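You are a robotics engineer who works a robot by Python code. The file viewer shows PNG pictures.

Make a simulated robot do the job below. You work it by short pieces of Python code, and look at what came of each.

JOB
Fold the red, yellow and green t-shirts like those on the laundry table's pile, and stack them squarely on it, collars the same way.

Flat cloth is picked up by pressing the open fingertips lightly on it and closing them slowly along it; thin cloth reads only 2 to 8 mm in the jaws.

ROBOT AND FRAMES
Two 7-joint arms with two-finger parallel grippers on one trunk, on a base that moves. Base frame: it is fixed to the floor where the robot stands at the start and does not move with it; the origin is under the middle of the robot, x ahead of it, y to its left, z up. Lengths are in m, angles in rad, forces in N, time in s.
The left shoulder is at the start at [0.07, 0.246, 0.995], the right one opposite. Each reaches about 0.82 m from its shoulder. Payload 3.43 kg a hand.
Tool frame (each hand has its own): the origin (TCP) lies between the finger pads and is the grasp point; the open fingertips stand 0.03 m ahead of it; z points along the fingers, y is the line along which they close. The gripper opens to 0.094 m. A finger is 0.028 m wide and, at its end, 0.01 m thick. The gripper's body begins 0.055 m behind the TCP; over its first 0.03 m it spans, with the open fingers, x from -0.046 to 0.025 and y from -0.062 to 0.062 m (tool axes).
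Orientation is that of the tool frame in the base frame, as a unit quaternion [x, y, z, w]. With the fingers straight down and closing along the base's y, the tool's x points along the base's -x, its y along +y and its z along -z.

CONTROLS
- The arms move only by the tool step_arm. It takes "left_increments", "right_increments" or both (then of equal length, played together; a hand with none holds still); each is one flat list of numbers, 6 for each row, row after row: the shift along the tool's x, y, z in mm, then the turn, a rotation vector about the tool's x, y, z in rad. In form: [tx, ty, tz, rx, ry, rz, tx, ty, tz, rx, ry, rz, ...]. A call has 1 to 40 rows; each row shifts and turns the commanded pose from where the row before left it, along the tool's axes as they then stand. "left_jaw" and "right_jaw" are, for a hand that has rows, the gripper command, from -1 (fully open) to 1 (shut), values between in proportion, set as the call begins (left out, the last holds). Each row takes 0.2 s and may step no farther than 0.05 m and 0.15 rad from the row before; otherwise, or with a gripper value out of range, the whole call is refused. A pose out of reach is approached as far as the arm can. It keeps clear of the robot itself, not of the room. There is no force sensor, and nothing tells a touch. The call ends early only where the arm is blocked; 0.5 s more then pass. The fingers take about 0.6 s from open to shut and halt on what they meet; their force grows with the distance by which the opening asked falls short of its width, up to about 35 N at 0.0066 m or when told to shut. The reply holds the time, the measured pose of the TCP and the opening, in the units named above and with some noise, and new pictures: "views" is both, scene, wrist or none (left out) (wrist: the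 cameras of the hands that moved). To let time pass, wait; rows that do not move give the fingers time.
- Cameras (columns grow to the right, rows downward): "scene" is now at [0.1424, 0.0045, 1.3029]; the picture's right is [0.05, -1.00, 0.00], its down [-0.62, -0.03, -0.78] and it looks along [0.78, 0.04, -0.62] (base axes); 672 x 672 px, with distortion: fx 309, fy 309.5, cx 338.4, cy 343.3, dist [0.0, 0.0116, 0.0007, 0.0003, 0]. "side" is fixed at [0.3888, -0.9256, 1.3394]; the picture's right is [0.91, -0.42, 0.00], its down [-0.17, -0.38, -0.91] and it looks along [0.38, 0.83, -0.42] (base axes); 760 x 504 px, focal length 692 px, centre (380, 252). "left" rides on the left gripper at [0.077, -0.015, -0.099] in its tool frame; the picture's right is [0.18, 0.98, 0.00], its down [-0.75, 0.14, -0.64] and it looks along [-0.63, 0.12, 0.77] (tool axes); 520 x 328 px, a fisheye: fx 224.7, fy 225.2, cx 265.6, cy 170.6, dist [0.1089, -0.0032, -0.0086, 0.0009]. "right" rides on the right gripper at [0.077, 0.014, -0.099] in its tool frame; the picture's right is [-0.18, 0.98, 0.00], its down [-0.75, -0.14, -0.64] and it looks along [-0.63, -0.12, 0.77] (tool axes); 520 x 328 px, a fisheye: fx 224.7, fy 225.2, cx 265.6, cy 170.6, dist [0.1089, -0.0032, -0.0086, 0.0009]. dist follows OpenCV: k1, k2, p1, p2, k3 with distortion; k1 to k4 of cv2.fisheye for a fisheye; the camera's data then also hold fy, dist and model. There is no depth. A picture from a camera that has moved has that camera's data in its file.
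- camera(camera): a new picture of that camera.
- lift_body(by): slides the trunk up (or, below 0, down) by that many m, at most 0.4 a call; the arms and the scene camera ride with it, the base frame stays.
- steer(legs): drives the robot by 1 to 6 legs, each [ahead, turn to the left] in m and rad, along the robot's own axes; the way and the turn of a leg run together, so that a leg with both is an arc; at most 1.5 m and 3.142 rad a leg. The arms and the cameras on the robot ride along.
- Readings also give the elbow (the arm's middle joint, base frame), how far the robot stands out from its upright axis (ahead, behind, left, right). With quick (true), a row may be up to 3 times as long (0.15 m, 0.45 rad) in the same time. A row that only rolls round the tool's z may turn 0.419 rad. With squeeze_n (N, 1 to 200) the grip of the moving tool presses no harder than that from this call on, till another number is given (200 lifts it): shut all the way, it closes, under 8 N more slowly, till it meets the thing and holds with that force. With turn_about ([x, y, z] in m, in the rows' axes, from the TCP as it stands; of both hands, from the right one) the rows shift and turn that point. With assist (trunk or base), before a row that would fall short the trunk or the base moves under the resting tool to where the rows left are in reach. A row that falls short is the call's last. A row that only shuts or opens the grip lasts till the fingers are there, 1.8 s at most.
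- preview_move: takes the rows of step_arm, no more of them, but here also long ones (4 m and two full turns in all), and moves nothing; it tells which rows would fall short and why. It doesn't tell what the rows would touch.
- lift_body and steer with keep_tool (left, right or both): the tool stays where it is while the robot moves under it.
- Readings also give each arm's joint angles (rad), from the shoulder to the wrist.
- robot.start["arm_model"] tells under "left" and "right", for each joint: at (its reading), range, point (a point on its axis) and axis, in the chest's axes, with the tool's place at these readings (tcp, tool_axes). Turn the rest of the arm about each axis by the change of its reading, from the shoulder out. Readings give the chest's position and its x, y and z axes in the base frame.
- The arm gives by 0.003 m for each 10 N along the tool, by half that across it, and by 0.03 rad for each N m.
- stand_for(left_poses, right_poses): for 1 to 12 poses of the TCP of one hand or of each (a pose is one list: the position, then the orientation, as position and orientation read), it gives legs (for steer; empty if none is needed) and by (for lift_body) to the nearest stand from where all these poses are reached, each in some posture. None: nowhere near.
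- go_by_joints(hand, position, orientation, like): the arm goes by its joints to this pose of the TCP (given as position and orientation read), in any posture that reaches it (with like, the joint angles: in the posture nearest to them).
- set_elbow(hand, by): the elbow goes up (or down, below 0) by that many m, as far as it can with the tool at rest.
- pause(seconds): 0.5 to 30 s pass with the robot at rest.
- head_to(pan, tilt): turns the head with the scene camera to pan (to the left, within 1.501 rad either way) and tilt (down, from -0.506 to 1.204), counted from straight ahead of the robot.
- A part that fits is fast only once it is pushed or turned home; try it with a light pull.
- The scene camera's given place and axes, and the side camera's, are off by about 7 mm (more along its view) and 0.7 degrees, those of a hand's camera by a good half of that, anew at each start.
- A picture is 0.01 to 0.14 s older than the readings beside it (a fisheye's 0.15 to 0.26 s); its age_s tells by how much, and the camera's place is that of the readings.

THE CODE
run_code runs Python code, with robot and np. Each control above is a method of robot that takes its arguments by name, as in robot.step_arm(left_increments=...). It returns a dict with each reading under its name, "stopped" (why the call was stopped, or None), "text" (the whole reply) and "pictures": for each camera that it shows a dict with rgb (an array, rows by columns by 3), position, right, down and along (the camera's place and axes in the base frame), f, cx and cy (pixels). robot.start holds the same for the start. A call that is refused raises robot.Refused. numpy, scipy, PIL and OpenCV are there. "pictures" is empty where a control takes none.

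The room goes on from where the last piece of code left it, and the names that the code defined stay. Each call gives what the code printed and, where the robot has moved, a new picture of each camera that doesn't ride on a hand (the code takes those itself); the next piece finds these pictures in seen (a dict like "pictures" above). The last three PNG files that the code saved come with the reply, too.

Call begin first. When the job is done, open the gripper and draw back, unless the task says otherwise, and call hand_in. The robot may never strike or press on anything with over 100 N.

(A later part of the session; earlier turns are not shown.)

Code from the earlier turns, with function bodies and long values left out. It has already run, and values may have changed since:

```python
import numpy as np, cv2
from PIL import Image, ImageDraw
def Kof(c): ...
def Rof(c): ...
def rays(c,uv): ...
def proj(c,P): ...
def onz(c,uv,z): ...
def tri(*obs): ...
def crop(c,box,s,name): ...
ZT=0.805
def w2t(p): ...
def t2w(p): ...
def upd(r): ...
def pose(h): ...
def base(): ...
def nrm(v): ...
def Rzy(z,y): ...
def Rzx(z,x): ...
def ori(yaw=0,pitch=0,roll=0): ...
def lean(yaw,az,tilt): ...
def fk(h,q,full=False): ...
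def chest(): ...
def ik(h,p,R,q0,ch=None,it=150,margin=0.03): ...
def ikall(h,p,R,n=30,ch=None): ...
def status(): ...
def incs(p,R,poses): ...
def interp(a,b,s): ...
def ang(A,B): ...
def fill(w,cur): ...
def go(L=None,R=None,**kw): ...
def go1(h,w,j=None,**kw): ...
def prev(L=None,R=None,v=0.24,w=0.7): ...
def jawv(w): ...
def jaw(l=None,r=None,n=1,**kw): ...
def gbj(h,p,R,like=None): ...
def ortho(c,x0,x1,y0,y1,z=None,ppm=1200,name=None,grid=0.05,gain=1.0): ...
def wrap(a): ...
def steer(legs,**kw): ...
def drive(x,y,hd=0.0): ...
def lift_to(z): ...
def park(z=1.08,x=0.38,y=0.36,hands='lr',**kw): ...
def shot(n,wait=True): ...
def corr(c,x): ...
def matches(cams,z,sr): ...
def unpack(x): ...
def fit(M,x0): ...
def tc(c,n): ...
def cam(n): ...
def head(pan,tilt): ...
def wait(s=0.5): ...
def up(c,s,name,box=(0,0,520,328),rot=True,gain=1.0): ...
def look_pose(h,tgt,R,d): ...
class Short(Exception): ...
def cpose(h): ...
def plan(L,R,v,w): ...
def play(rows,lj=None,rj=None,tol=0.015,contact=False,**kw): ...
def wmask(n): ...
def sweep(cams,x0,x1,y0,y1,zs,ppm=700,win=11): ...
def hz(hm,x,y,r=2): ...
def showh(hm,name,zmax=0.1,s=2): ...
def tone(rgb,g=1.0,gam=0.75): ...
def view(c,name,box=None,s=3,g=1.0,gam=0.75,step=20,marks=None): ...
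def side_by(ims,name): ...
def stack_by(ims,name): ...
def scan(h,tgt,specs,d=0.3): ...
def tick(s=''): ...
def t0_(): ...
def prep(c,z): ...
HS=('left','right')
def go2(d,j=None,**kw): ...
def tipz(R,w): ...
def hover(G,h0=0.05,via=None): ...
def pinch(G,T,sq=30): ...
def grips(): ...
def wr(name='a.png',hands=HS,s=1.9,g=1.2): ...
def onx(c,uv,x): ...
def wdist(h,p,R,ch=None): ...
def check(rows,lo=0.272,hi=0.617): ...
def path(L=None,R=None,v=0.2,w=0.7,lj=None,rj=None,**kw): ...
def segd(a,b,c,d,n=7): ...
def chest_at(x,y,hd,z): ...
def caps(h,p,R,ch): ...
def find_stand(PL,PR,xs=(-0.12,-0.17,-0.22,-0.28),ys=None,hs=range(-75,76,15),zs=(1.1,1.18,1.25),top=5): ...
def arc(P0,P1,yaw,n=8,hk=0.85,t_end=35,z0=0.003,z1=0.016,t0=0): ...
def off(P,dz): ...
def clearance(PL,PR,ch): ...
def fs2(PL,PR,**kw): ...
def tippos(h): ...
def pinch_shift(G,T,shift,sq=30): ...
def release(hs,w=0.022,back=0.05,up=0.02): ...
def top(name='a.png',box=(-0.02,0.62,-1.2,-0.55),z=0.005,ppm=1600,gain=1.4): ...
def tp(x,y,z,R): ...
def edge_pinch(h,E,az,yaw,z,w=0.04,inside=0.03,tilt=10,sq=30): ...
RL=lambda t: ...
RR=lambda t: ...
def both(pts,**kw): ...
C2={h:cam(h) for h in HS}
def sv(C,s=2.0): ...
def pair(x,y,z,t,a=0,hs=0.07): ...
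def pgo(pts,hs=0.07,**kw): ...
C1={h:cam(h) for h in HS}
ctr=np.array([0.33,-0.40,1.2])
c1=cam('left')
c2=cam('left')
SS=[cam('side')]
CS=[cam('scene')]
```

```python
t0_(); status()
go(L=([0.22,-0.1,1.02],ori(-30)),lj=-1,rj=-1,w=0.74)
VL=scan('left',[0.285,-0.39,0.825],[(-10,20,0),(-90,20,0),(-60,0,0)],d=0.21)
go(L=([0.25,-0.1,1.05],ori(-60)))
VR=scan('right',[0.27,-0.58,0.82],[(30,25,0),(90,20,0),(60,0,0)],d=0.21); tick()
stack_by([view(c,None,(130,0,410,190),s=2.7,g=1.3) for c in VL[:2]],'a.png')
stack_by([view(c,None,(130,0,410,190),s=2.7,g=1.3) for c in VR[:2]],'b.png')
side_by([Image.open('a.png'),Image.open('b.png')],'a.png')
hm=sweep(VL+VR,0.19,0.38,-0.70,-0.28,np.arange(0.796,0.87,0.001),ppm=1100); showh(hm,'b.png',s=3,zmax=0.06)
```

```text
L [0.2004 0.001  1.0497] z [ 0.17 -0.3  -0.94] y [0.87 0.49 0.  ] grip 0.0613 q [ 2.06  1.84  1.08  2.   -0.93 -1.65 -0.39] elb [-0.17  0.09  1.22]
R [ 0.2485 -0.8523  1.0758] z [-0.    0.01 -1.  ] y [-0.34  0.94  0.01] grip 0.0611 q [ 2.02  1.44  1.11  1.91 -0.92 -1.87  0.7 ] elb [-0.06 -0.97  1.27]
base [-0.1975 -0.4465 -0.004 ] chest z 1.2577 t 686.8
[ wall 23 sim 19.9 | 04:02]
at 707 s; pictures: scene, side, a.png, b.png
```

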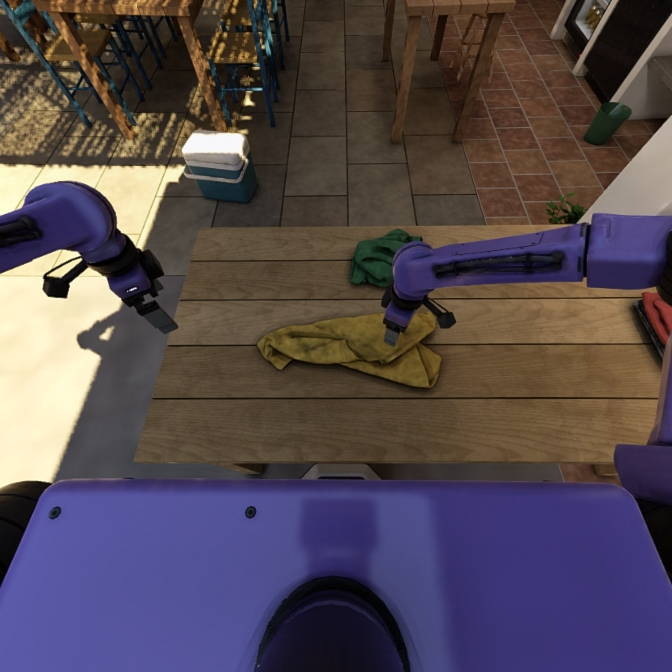

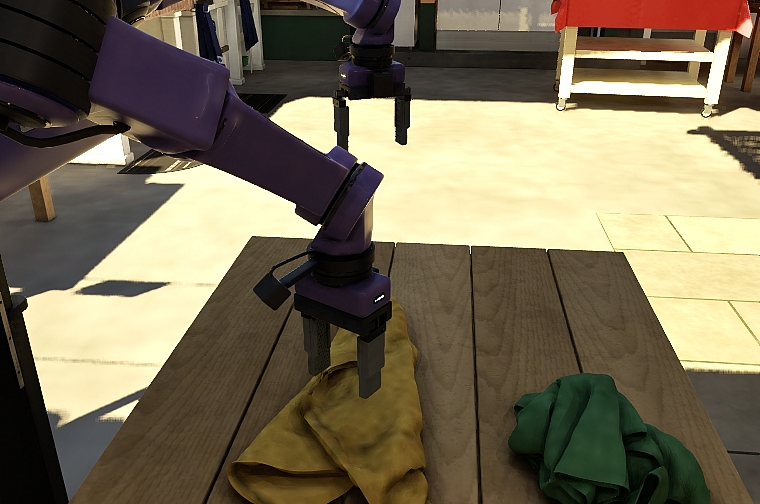

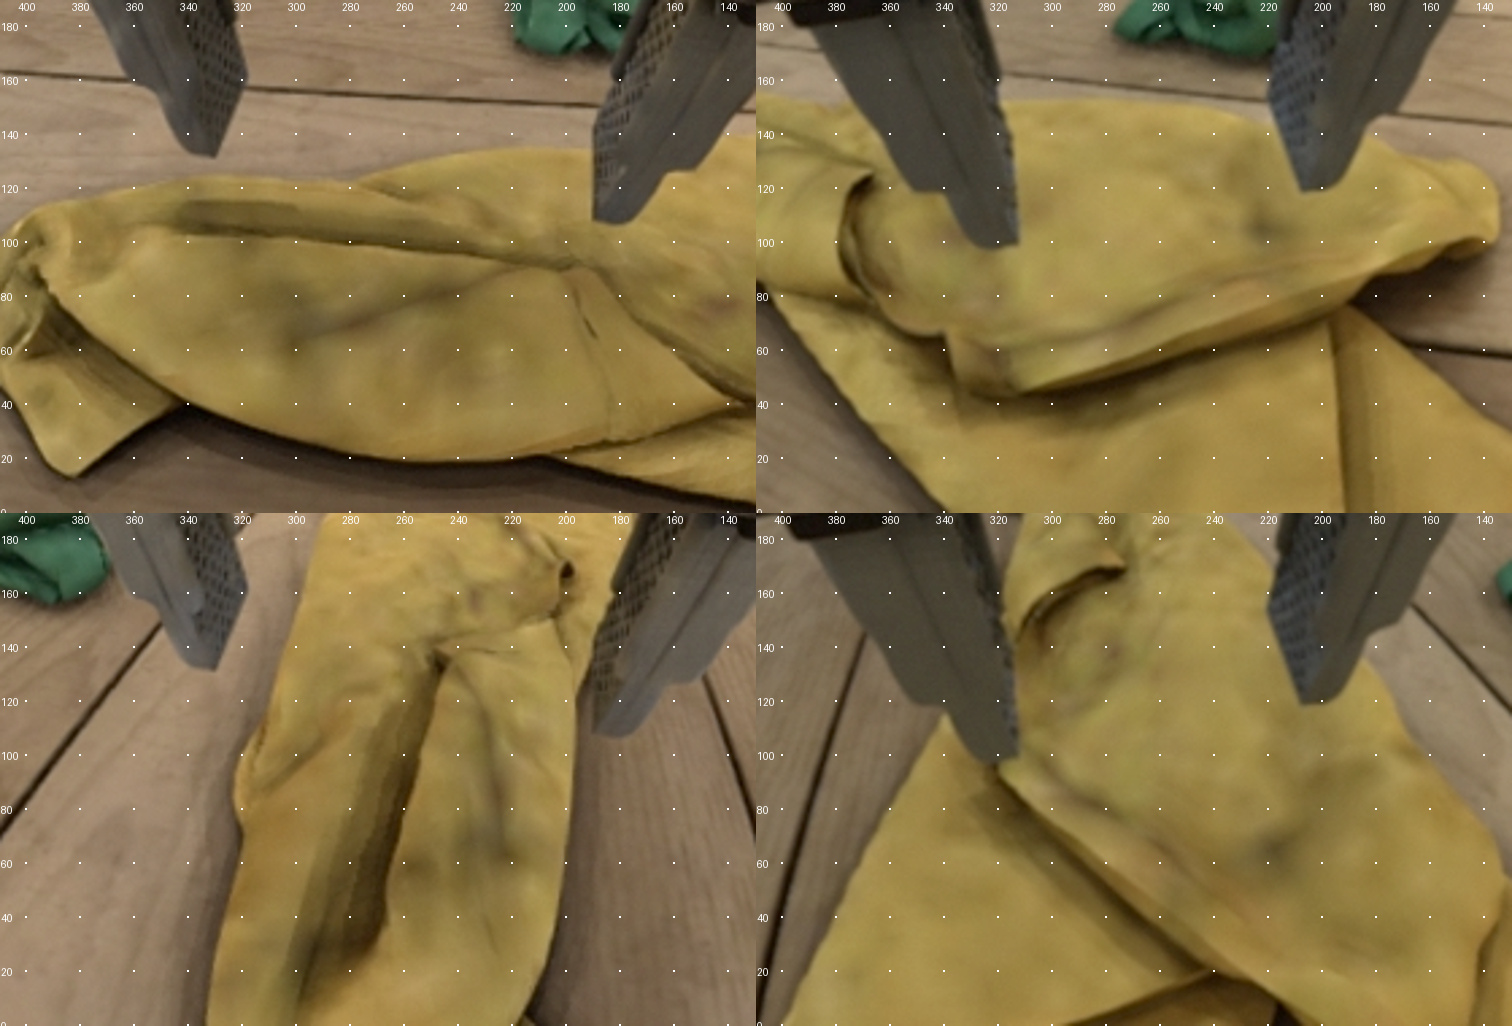

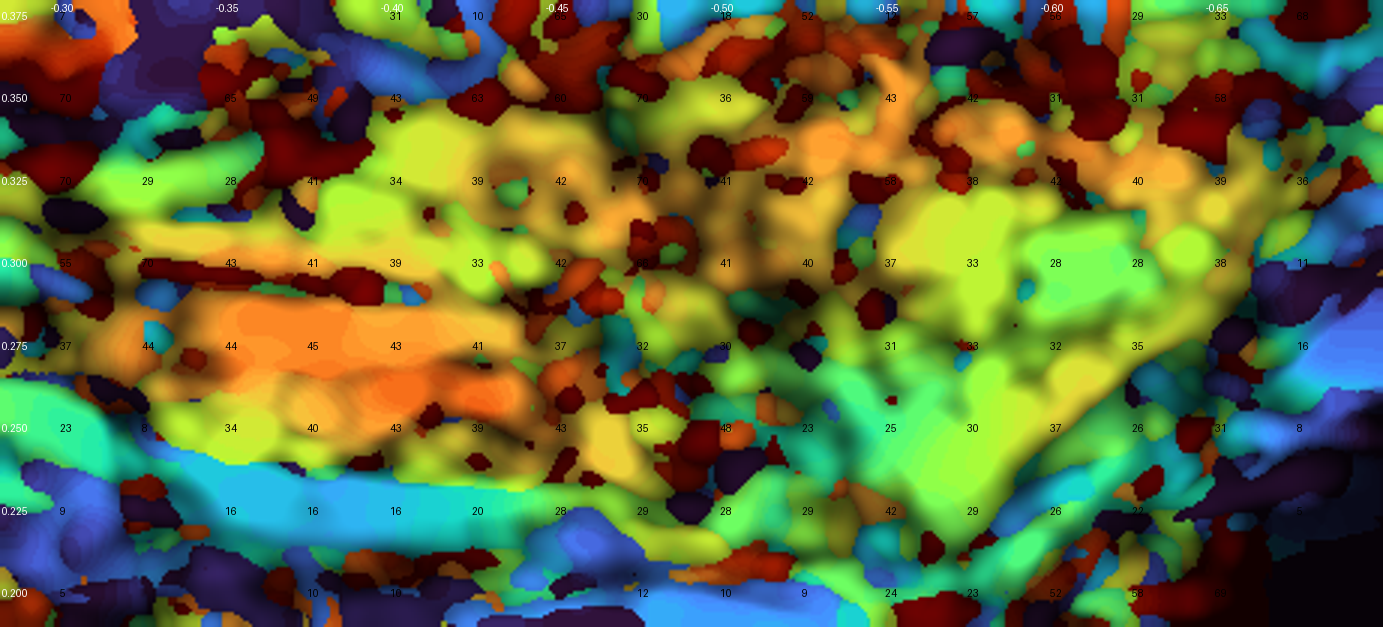

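```python
t0_()
go(R=([0.25,-0.8,1.05],ori(40)))
steer([[-0.12,0]])
VL2=scan('left',[0.225,-0.41,0.815],[(0,55,0),(-35,45,0)],d=0.19); tick()
stack_by([view(c,None,(110,20,420,160),s=3.6,g=1.5) for c in VL2],'a.png'); status()
```

```text
[ wall 10 sim 9.0 | 04:03]
L [ 0.1894 -0.3801  0.881 ] z [ 0.58 -0.41 -0.71] y [ 0.57  0.82 -0.  ] grip 0.0941 q [ 1.56  0.57  0.83  1.87 -2.83 -0.67  1.88] elb [ 0.01 -0.06  1.24]
R [ 0.1312 -0.799   1.0497] z [-0.  0. -1.] y [-0.65  0.76  0.  ] grip 0.0611 q [ 2.24  1.3   0.77  1.98 -0.98 -1.64  0.39] elb [-0.16 -0.96  1.3 ]
base [-0.3176 -0.4467 -0.001 ] chest z 1.2578 t 715.7
at 716 s; pictures: scene, side, a.png
```

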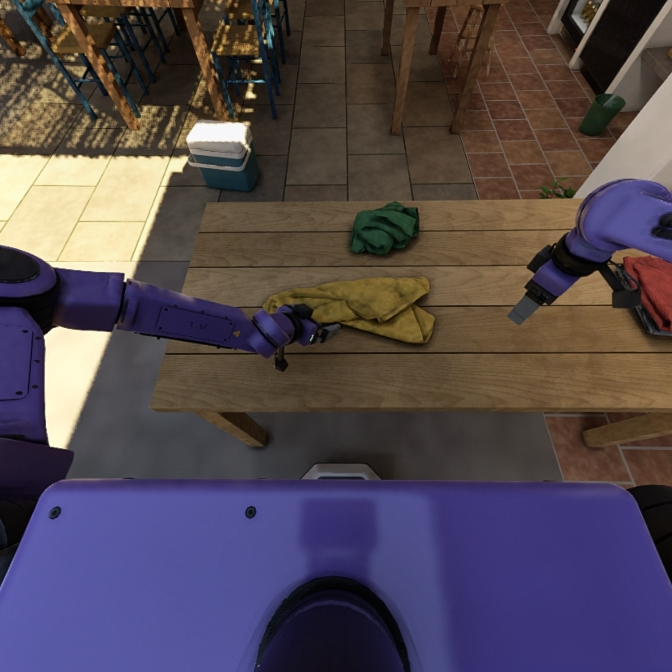

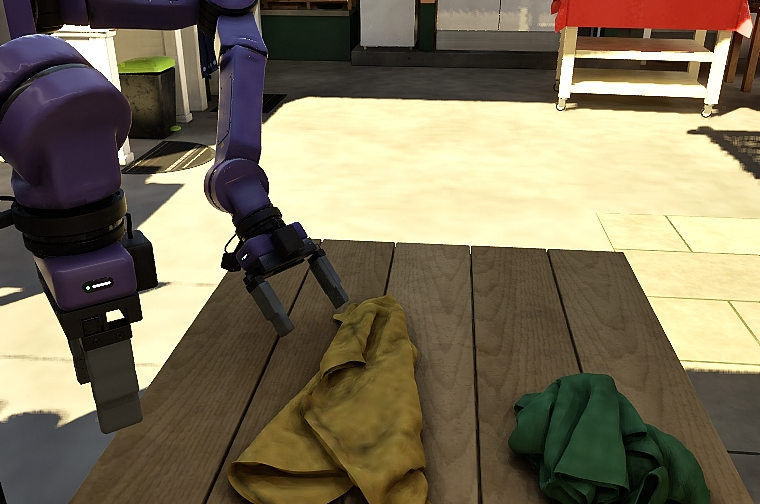

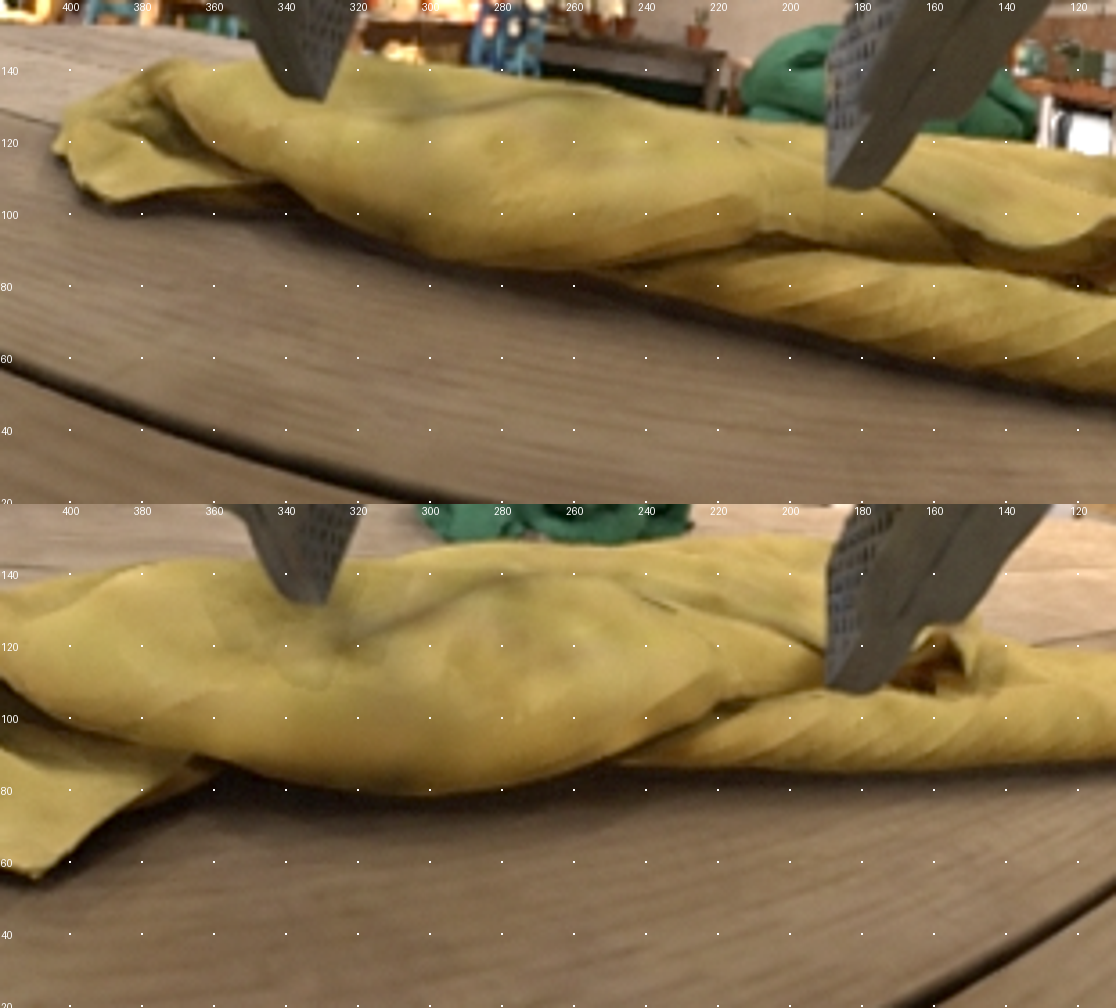

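```python
t0_()
go(L=([0.18,-0.33,0.95],ori(-70,10)),w=0.74); steer([[0.1,0]])
go(R=([0.25,-0.68,0.95],ori(110)),w=0.74)
Rl=lean(-90,0,15); w=0.04
tipL=np.array([0.222,-0.39,ZT+0.009]); TL=tipL-0.03*Rl[:,2]
n=np.array([0.8,0.6,0]); Rr=lean(127,37,-10); cR=np.array([0.268,-0.625,0])+n*0.012; TR=tp(cR[0],cR[1],0.024,Rr)[0]
go(L=(TL+[0,0,0.07],Rl),R=(TR+[0,0,0.06],Rr),lj=jawv(w),rj=jawv(w)); go(L=(TL+[0,0,0.05],Rl),R=(TR+[0,0,0.04],Rr))
go(L=(TL,Rl),R=(TR,Rr),v=0.1); C1={h:cam(h) for h in HS}
ks=(0.15,0.5,0.85,1,1,1)
play({'left':[(TL+np.array([0.008,0,0.001])*k,Rl) for k in ks],'right':[(TR-n*0.006*k,Rr) for k in ks]},lj=1,rj=1,squeeze_n=30); grips()
go(L=TL+[-0.005,0,0.06],R=TR+[-0.01,0,0.06],v=0.15); grips(); C2={h:cam(h) for h in HS}; tick()
stack_by([Image.fromarray(np.hstack([np.array(view(C[h],None,(130,10,400,190),s=2.4,g=1.4)) for h in HS])) for C in(C1,C2)],'a.png')
```

```text
off left [-0.0405 -0.0392 -0.0275] 0.284
  off right [ 0.0181  0.0323 -0.0203] 0.172
[]
L [ 0.2547 -0.3508  0.935 ] z [ 0.13 -0.1  -0.99] y [0.97 0.22 0.11] grip 0.0539 q [ 2.29 -0.33  0.19  1.85 -2.77  0.3   1.67] elb [ 0.08 -0.3   1.42]
R [ 0.2636 -0.647   0.9333] z [-0.07 -0.05 -1.  ] y [-0.88 -0.47  0.09] grip 0.0401 q [ 1.75  0.71  0.95  1.74 -1.1  -1.34 -0.74] elb [ 0.09 -0.86  1.29]
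base [-0.2194 -0.4443 -0.002 ] chest z 1.2611 t 723.0
Traceback (most recent call last):
  File "code92", line 8, in <module>
    go(L=(TL+[0,0,0.07],Rl),R=(TR+[0,0,0.06],Rr),lj=jawv(w),rj=jawv(w)); go(L=(TL+[0,0,0.05],Rl),R=(TR+[0,0,0.04],Rr))
    ~~^^^^^^^^^^^^^^^^^^^^^^^^^^^^^^^^^^^^^^^^^^^^^^^^^^^^^^^^^^^^^^^^^
Short
at 723 s; pictures: scene, side
```

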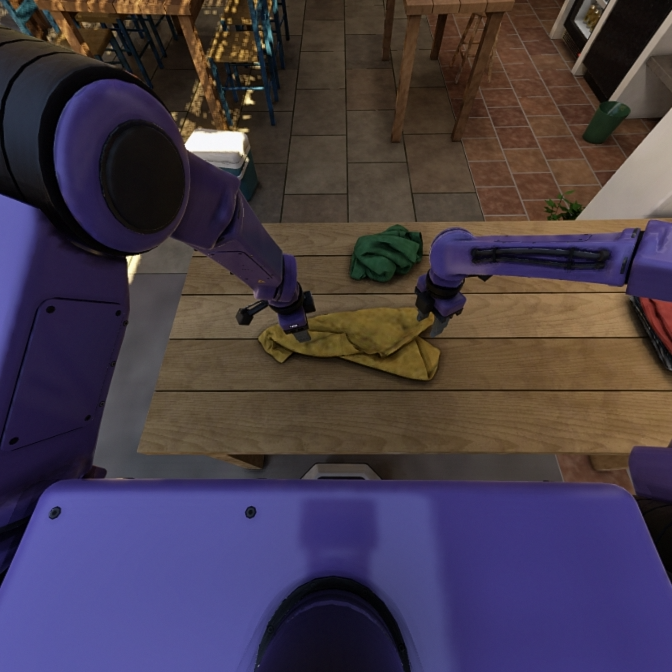

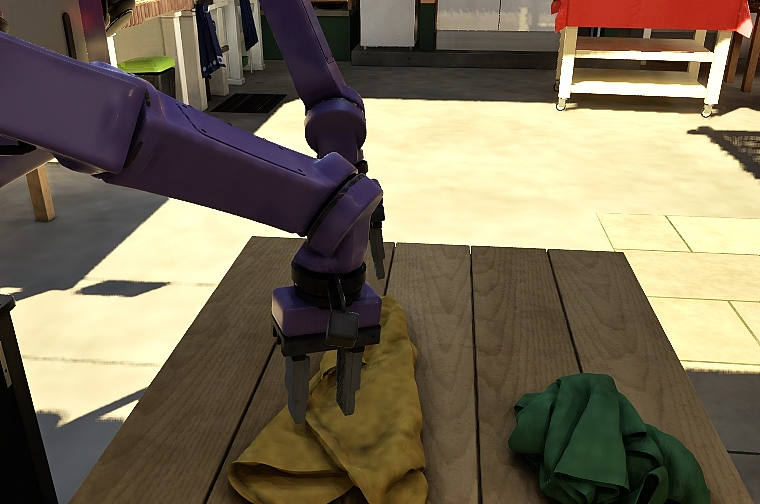

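```python
t0_()
go(L=[0.25,-0.2,1.08],R=[0.26,-0.75,1.02],v=0.2); status()
q,e,el=ik('left',[0.25,-0.15,1.08],ori(-80),[1.5,1.2,1.5,1.9,-1.1,-1.8,0.0]); print(q,e,el)
gbj('left',[0.25,-0.15,1.08],ori(-80),like=q); status(); tick()
```

```text
L [ 0.2484 -0.2017  1.0793] z [ 0.13 -0.09 -0.99] y [0.97 0.22 0.1 ] grip 0.0402 q [ 2.71 -0.21 -0.14  2.07 -2.7   0.72  1.07] elb [-0.   -0.25  1.5 ]
R [ 0.26   -0.7491  1.0201] z [-0.07 -0.05 -1.  ] y [-0.88 -0.47  0.08] grip 0.0401 q [ 1.98  1.03  0.93  1.84 -0.96 -1.59 -0.88] elb [ 0.02 -0.92  1.31]
base [-0.2194 -0.4443 -0.002 ] chest z 1.2607 t 725.6
[ 1.6073  1.1893  1.5558  1.9546 -0.9268 -1.9282 -0.0064] 0.00011197732513644917 [-0.0117  0.0604  1.2652]
L [ 0.2496 -0.1507  1.0801] z [ 0.  0. -1.] y [0.98 0.18 0.  ] grip 0.0402 q [ 1.7   1.19  1.46  1.96 -0.92 -1.89 -0.03] elb [-0.01  0.06  1.27]
R [ 0.2597 -0.7494  1.0189] z [-0.07 -0.05 -1.  ] y [-0.88 -0.47  0.08] grip 0.0401 q [ 1.98  1.04  0.93  1.84 -0.96 -1.59 -0.88] elb [ 0.01 -0.92  1.31]
base [-0.2194 -0.4443 -0.002 ] chest z 1.2618 t 729.1
[ wall 6 sim 6.1 | 04:04]
at 729 s; pictures: scene, side
```

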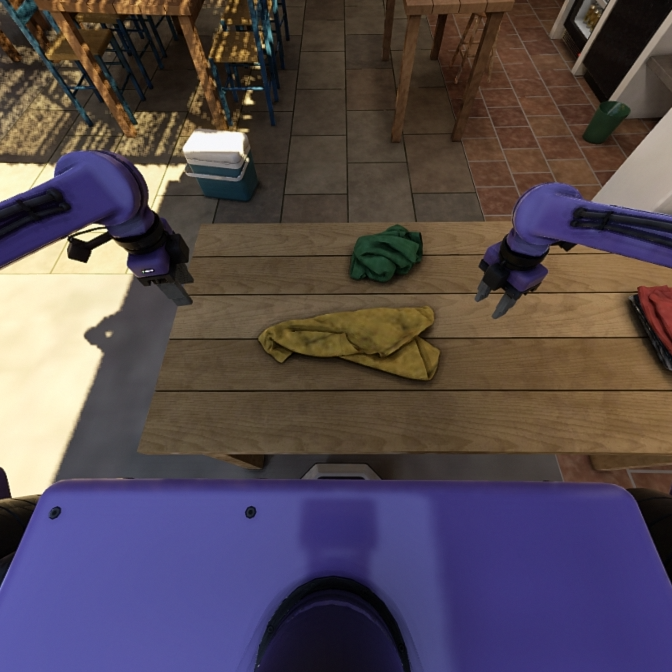

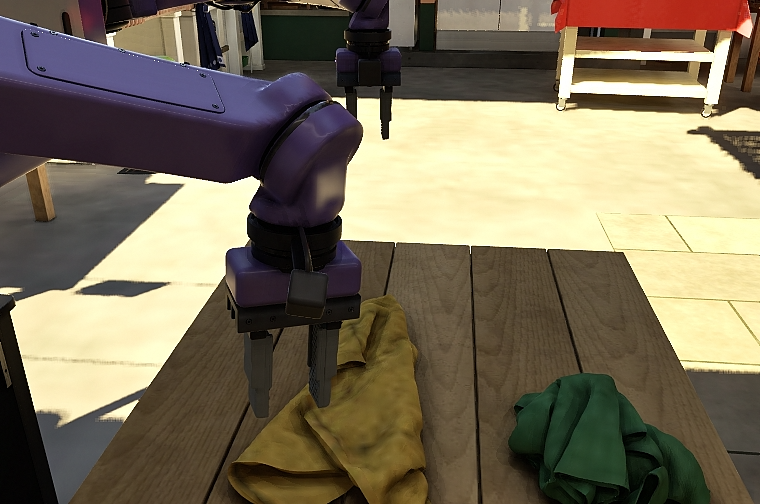

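```python
t0_()
go(L=(TL+[0,0,0.12],Rl),R=(TR+[0,0,0.11],Rr),lj=jawv(w),rj=jawv(w)); go(L=(TL+[0,0,0.05],Rl),R=(TR+[0,0,0.04],Rr))
go(L=(TL,Rl),R=(TR,Rr),v=0.1); C1={h:cam(h) for h in HS}
ks=(0.15,0.5,0.85,1,1,1)
play({'left':[(TL+np.array([0.008,0,0.001])*k,Rl) for k in ks],'right':[(TR-n*0.006*k,Rr) for k in ks]},lj=1,rj=1,squeeze_n=30); grips()
go(L=TL+[-0.005,0,0.06],R=TR+[-0.01,0,0.06],v=0.15); grips(); C2={h:cam(h) for h in HS}; tick()
stack_by([Image.fromarray(np.hstack([np.array(view(C[h],None,(130,10,400,190),s=2.4,g=1.4)) for h in HS])) for C in(C1,C2)],'a.png')
```

```text
grip {'left': 0.0023, 'right': 0.002}
grip {'left': 0.0021, 'right': 0.002}
[ wall 41 sim 7.8 | 04:05]
at 737 s; pictures: scene, side, a.png
```

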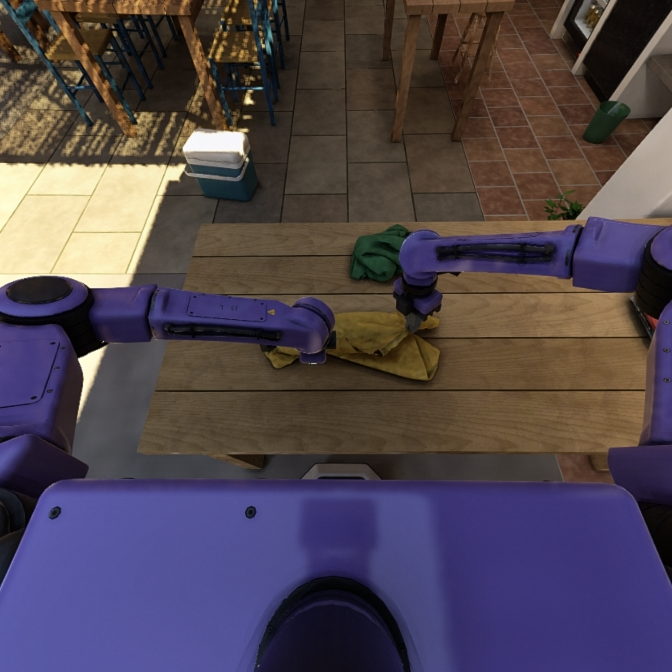

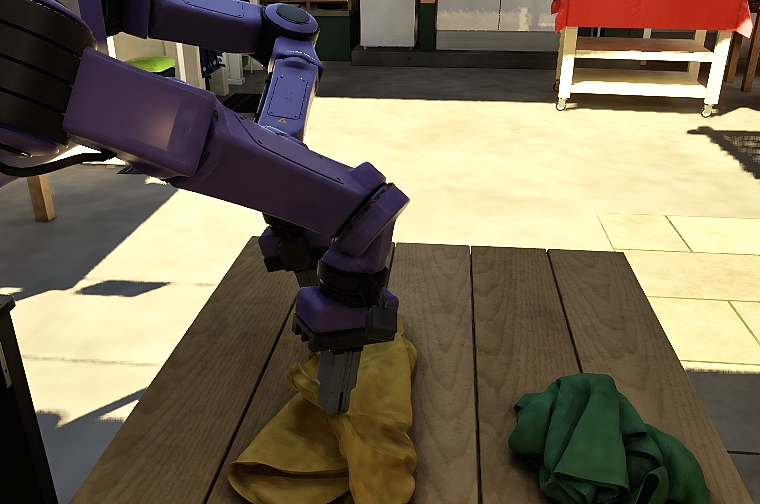

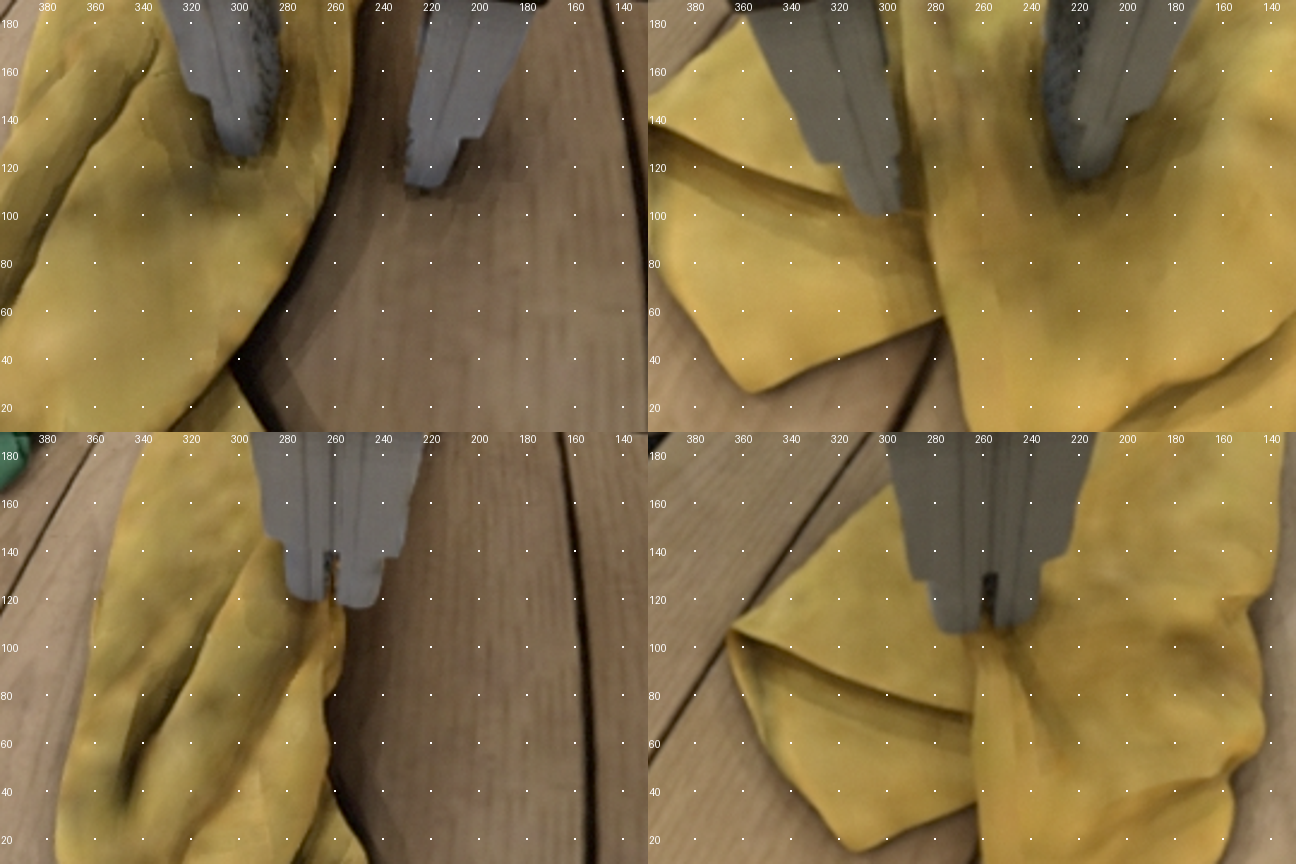

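```python
t0_()
pgo([(0.26,-0.50,0.25,5,0),(0.36,-0.45,0.52,35,0)],hs=0.13,v=0.22); wait(0.5); grips(); tick()
cs=head(0,0.85); sd=cam('side')
side_by([view(cs,None,(200,110,480,430),s=3,g=1.5),view(sd,None,(300,0,520,400),s=2.3,g=1.9)],'a.png')
```

```text
grip {'left': 0.0019, 'right': 0.0021}
[ wall 38 sim 3.7 | 04:05]
at 742 s; pictures: scene, side, a.png
```

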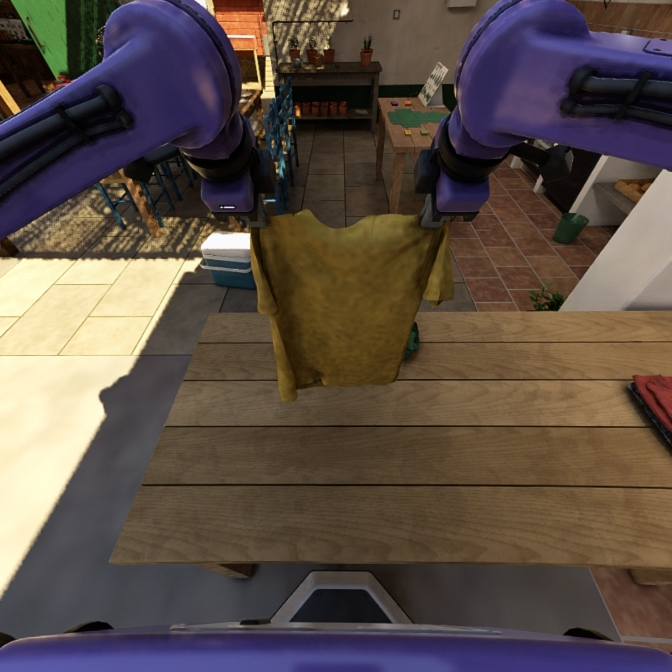

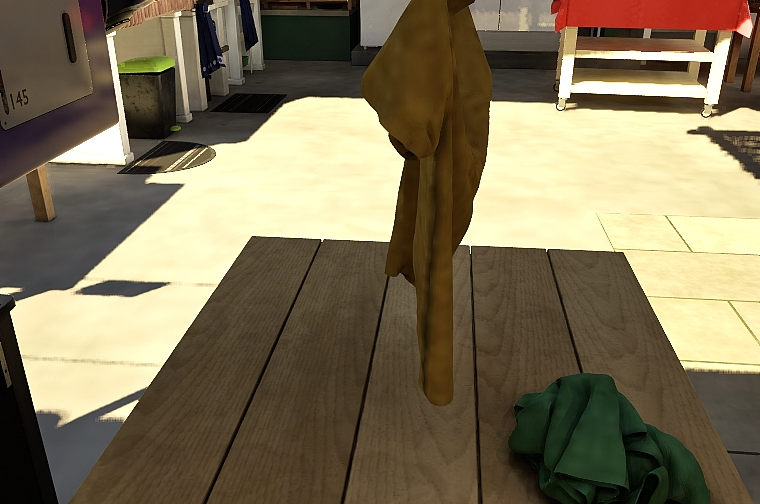

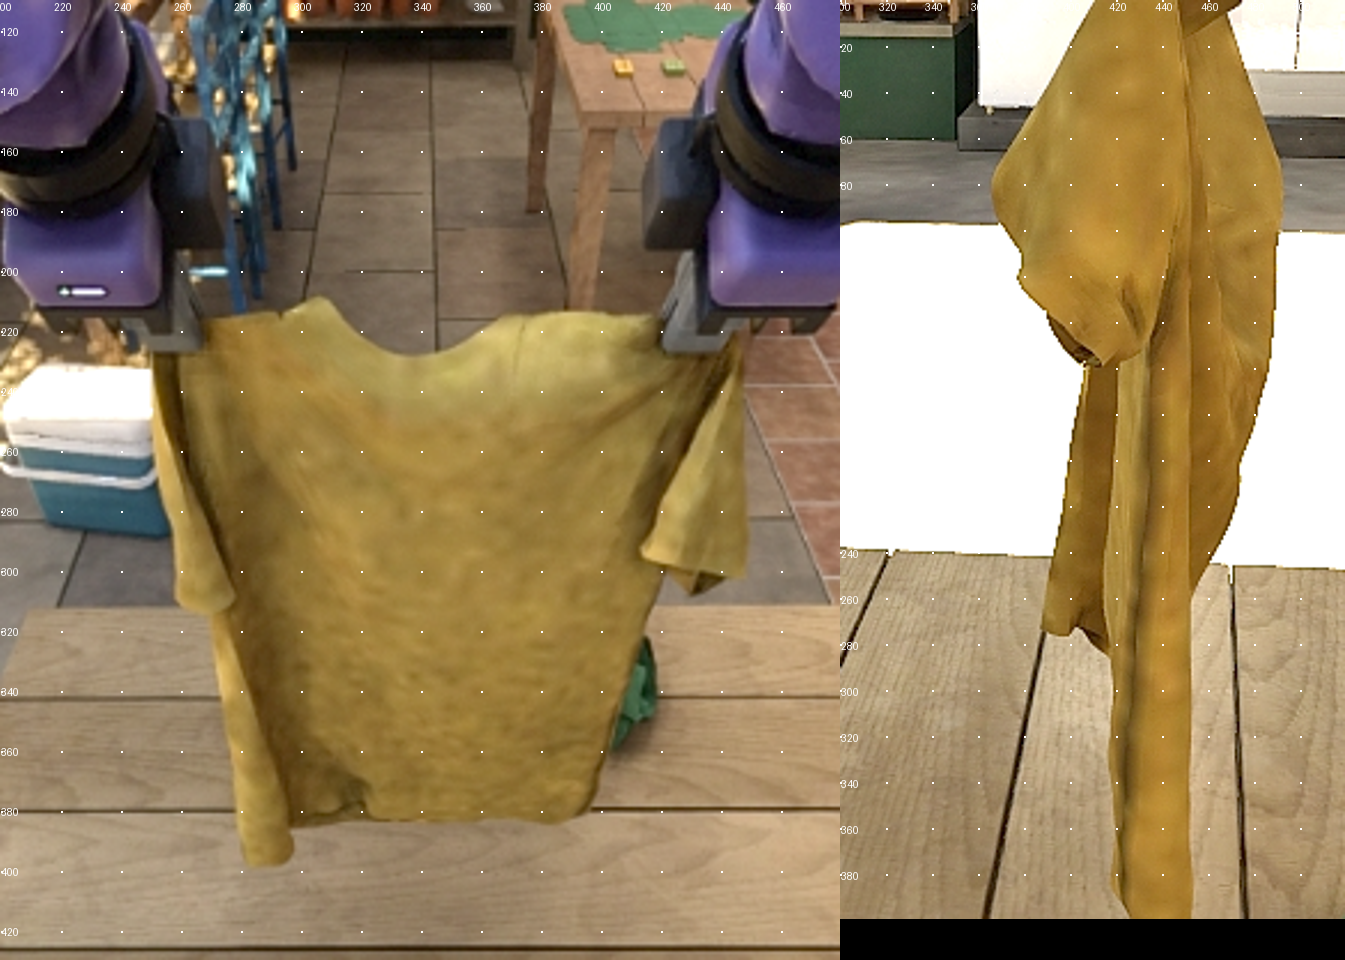

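```python
t0_()
C={h:cam(h) for h in HS}
pgo([(0.27,-0.45,0.52,20,0)],hs=0.13,v=0.2)
steer([[0,np.radians(-45)]]); b=base(); print(b)
m=(tippos('left')+tippos('right'))/2; print(m)
pgo([(0.25,-0.76,0.49,10,-68)],hs=0.13,v=0.15,w=0.5); wait(0.5); grips(); tick()
sd=cam('side'); view(sd,'a.png',(60,0,620,420),s=2,g=1.9); status()
```

```text
[-0.2184 -0.4438 -0.776 ]
[ 0.1259 -0.7898  1.3197]
grip {'left': 0.0019, 'right': 0.0021}
[ wall 95 sim 10.2 | 04:08]
L [ 0.3687 -0.7068  1.3209] z [ 0.06 -0.16 -0.99] y [ 0.37 -0.91  0.17] grip 0.0019 q [ 1.94  0.58  1.72  1.13 -0.58 -2.35 -0.52] elb [ 0.27 -0.39  1.35]
R [ 0.1259 -0.8052  1.3183] z [ 0.07 -0.16 -0.98] y [-0.37  0.91 -0.18] grip 0.0021 q [ 2.5   0.14  1.05  1.34 -0.2  -1.84  0.35] elb [-0.22 -0.81  1.48]
base [-0.2184 -0.4438 -0.776 ] chest z 1.261 t 752.1
at 752 s; pictures: scene, side, a.png
```

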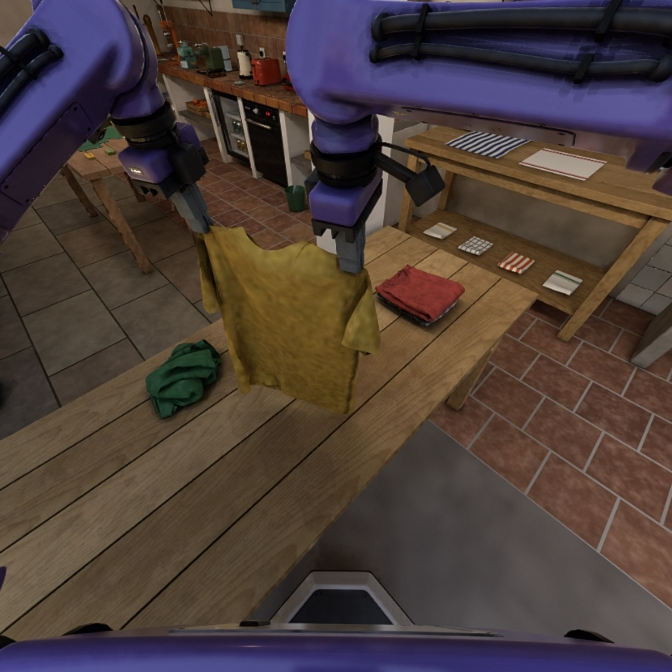

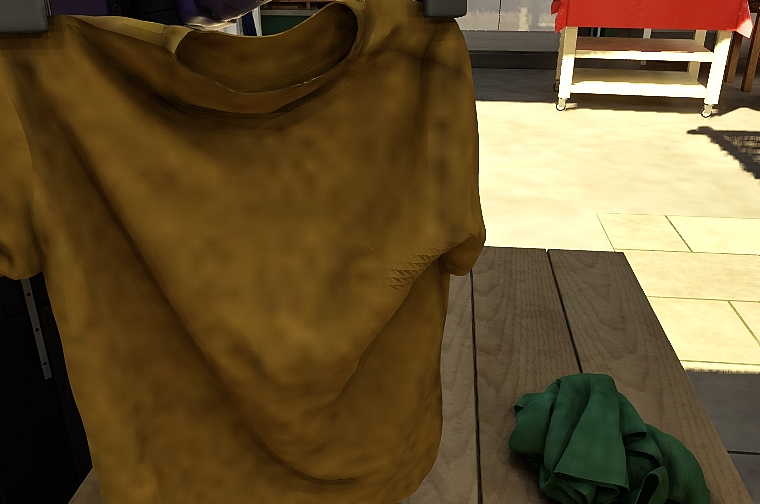

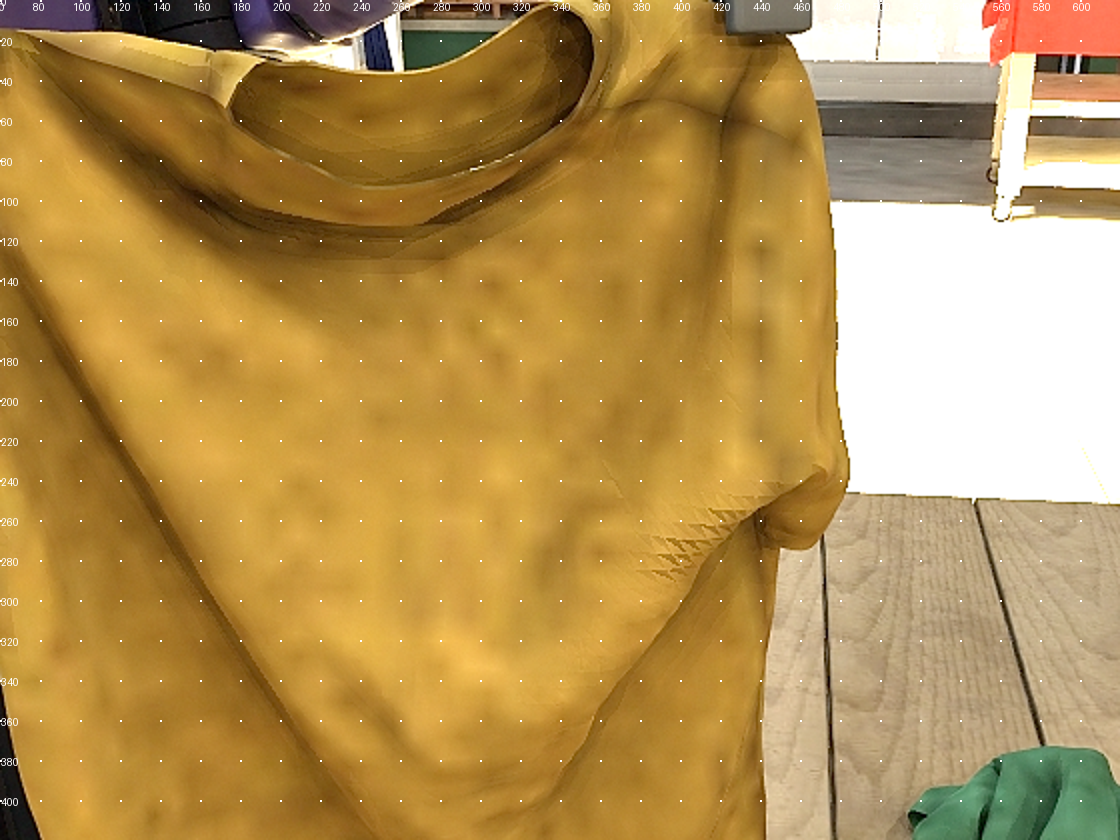

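```python
t0_()
pts=[(0.225,-0.73,0.46,10,-78),(0.225,-0.84,0.30,25,-80),(0.225,-0.72,0.16,15,-80),(0.225,-0.575,0.035,10,-80),(0.225,-0.555,0.016,10,-80)]
P=[pair(*p,hs=0.13) for p in pts]
for p in P: print(clearance([p[0]],[p[1]],chest()))
```

```text
(np.float64(0.1487862073175678), np.float64(0.07086261877227697))
(np.float64(0.15600000000000003), np.float64(0.08547084129420801))
(np.float64(0.14266817332728393), np.float64(0.0724932397598859))
(np.float64(0.0714711957816909), np.float64(0.015524600044822949))
(np.float64(0.06451314345710593), np.float64(0.0058051990705140916))
at 752 s; pictures: none, as the robot has not moved
```

```python
t0_()
pts=[(0.225,-0.75,0.45,10,-78),(0.225,-0.87,0.30,25,-80),(0.225,-0.745,0.165,15,-80),(0.225,-0.60,0.04,5,-80),(0.225,-0.58,0.016,5,-80)]
pgo(pts,hs=0.13,v=0.2); tick('lay')
release(HS,w=0.025,back=0.06,up=0.03)
park(z=1.08,x=0.42,y=0.3,w=0.74)
drive(-0.22,-0.72,0); head(0,1.1)
c=top(box=(-0.05,0.55,-1.0,-0.4),z=0.01,ppm=1700); tick()
```

```text
[lay wall 47 sim 7.2 | 04:09]
base [-0.2224 -0.7191 -0.007 ]
[ wall 32 sim 18.9 | 04:10]
at 778 s; pictures: scene, side, a.png
```

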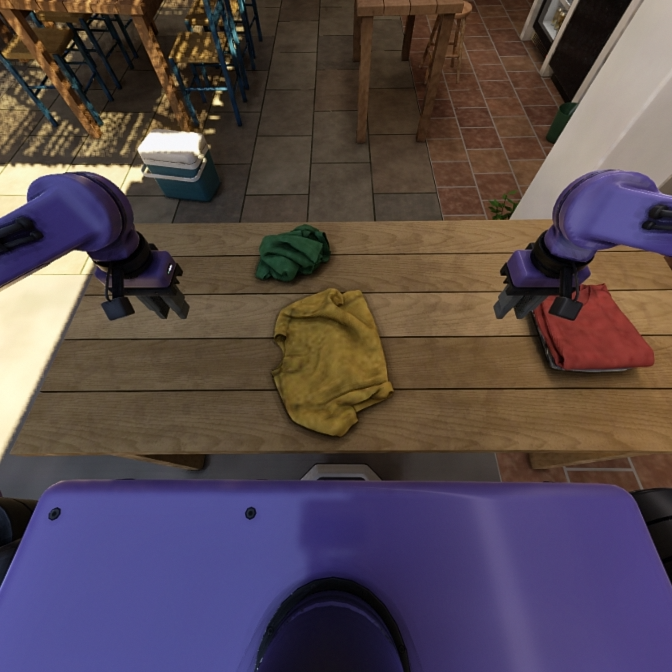

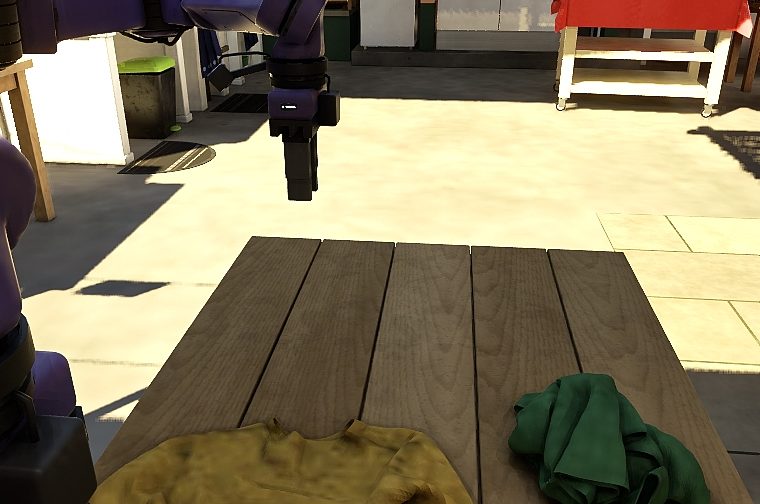

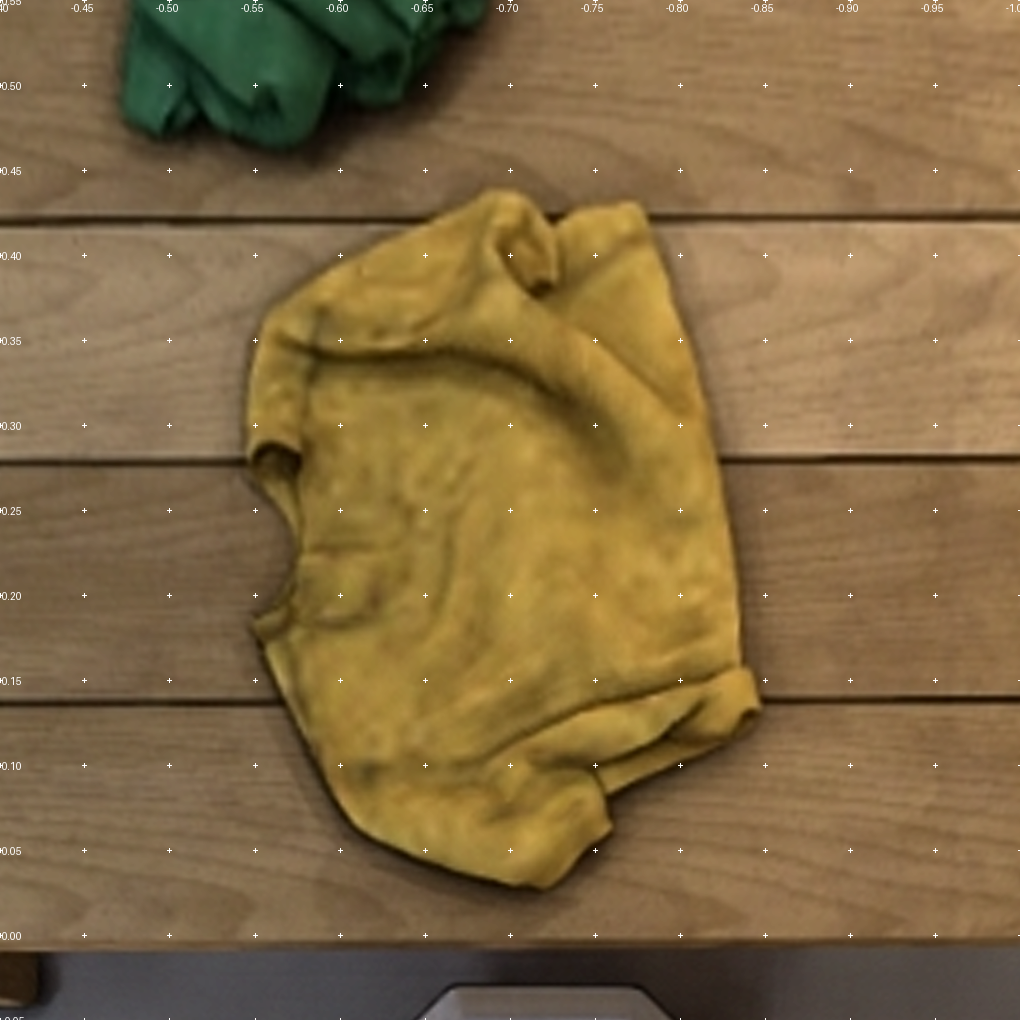

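```python
t0_()
jaw(l=-1,r=-1)
VL=scan('left',[0.235,-0.58,0.81],[(-90,30,0),(-90,0,0),(-20,10,0)],d=0.21); tick()
stack_by([view(c,None,(110,0,420,180),s=3.2,g=1.4) for c in VL[:2]],'a.png')
ortho(VL[1],0.04,0.42,-0.72,-0.5,z=ZT+0.008,ppm=2500,name='b.png',gain=1.4,grid=0.02)
```

```text
[ wall 11 sim 9.1 | 04:10]
at 787 s; pictures: scene, side, a.png, b.png
```

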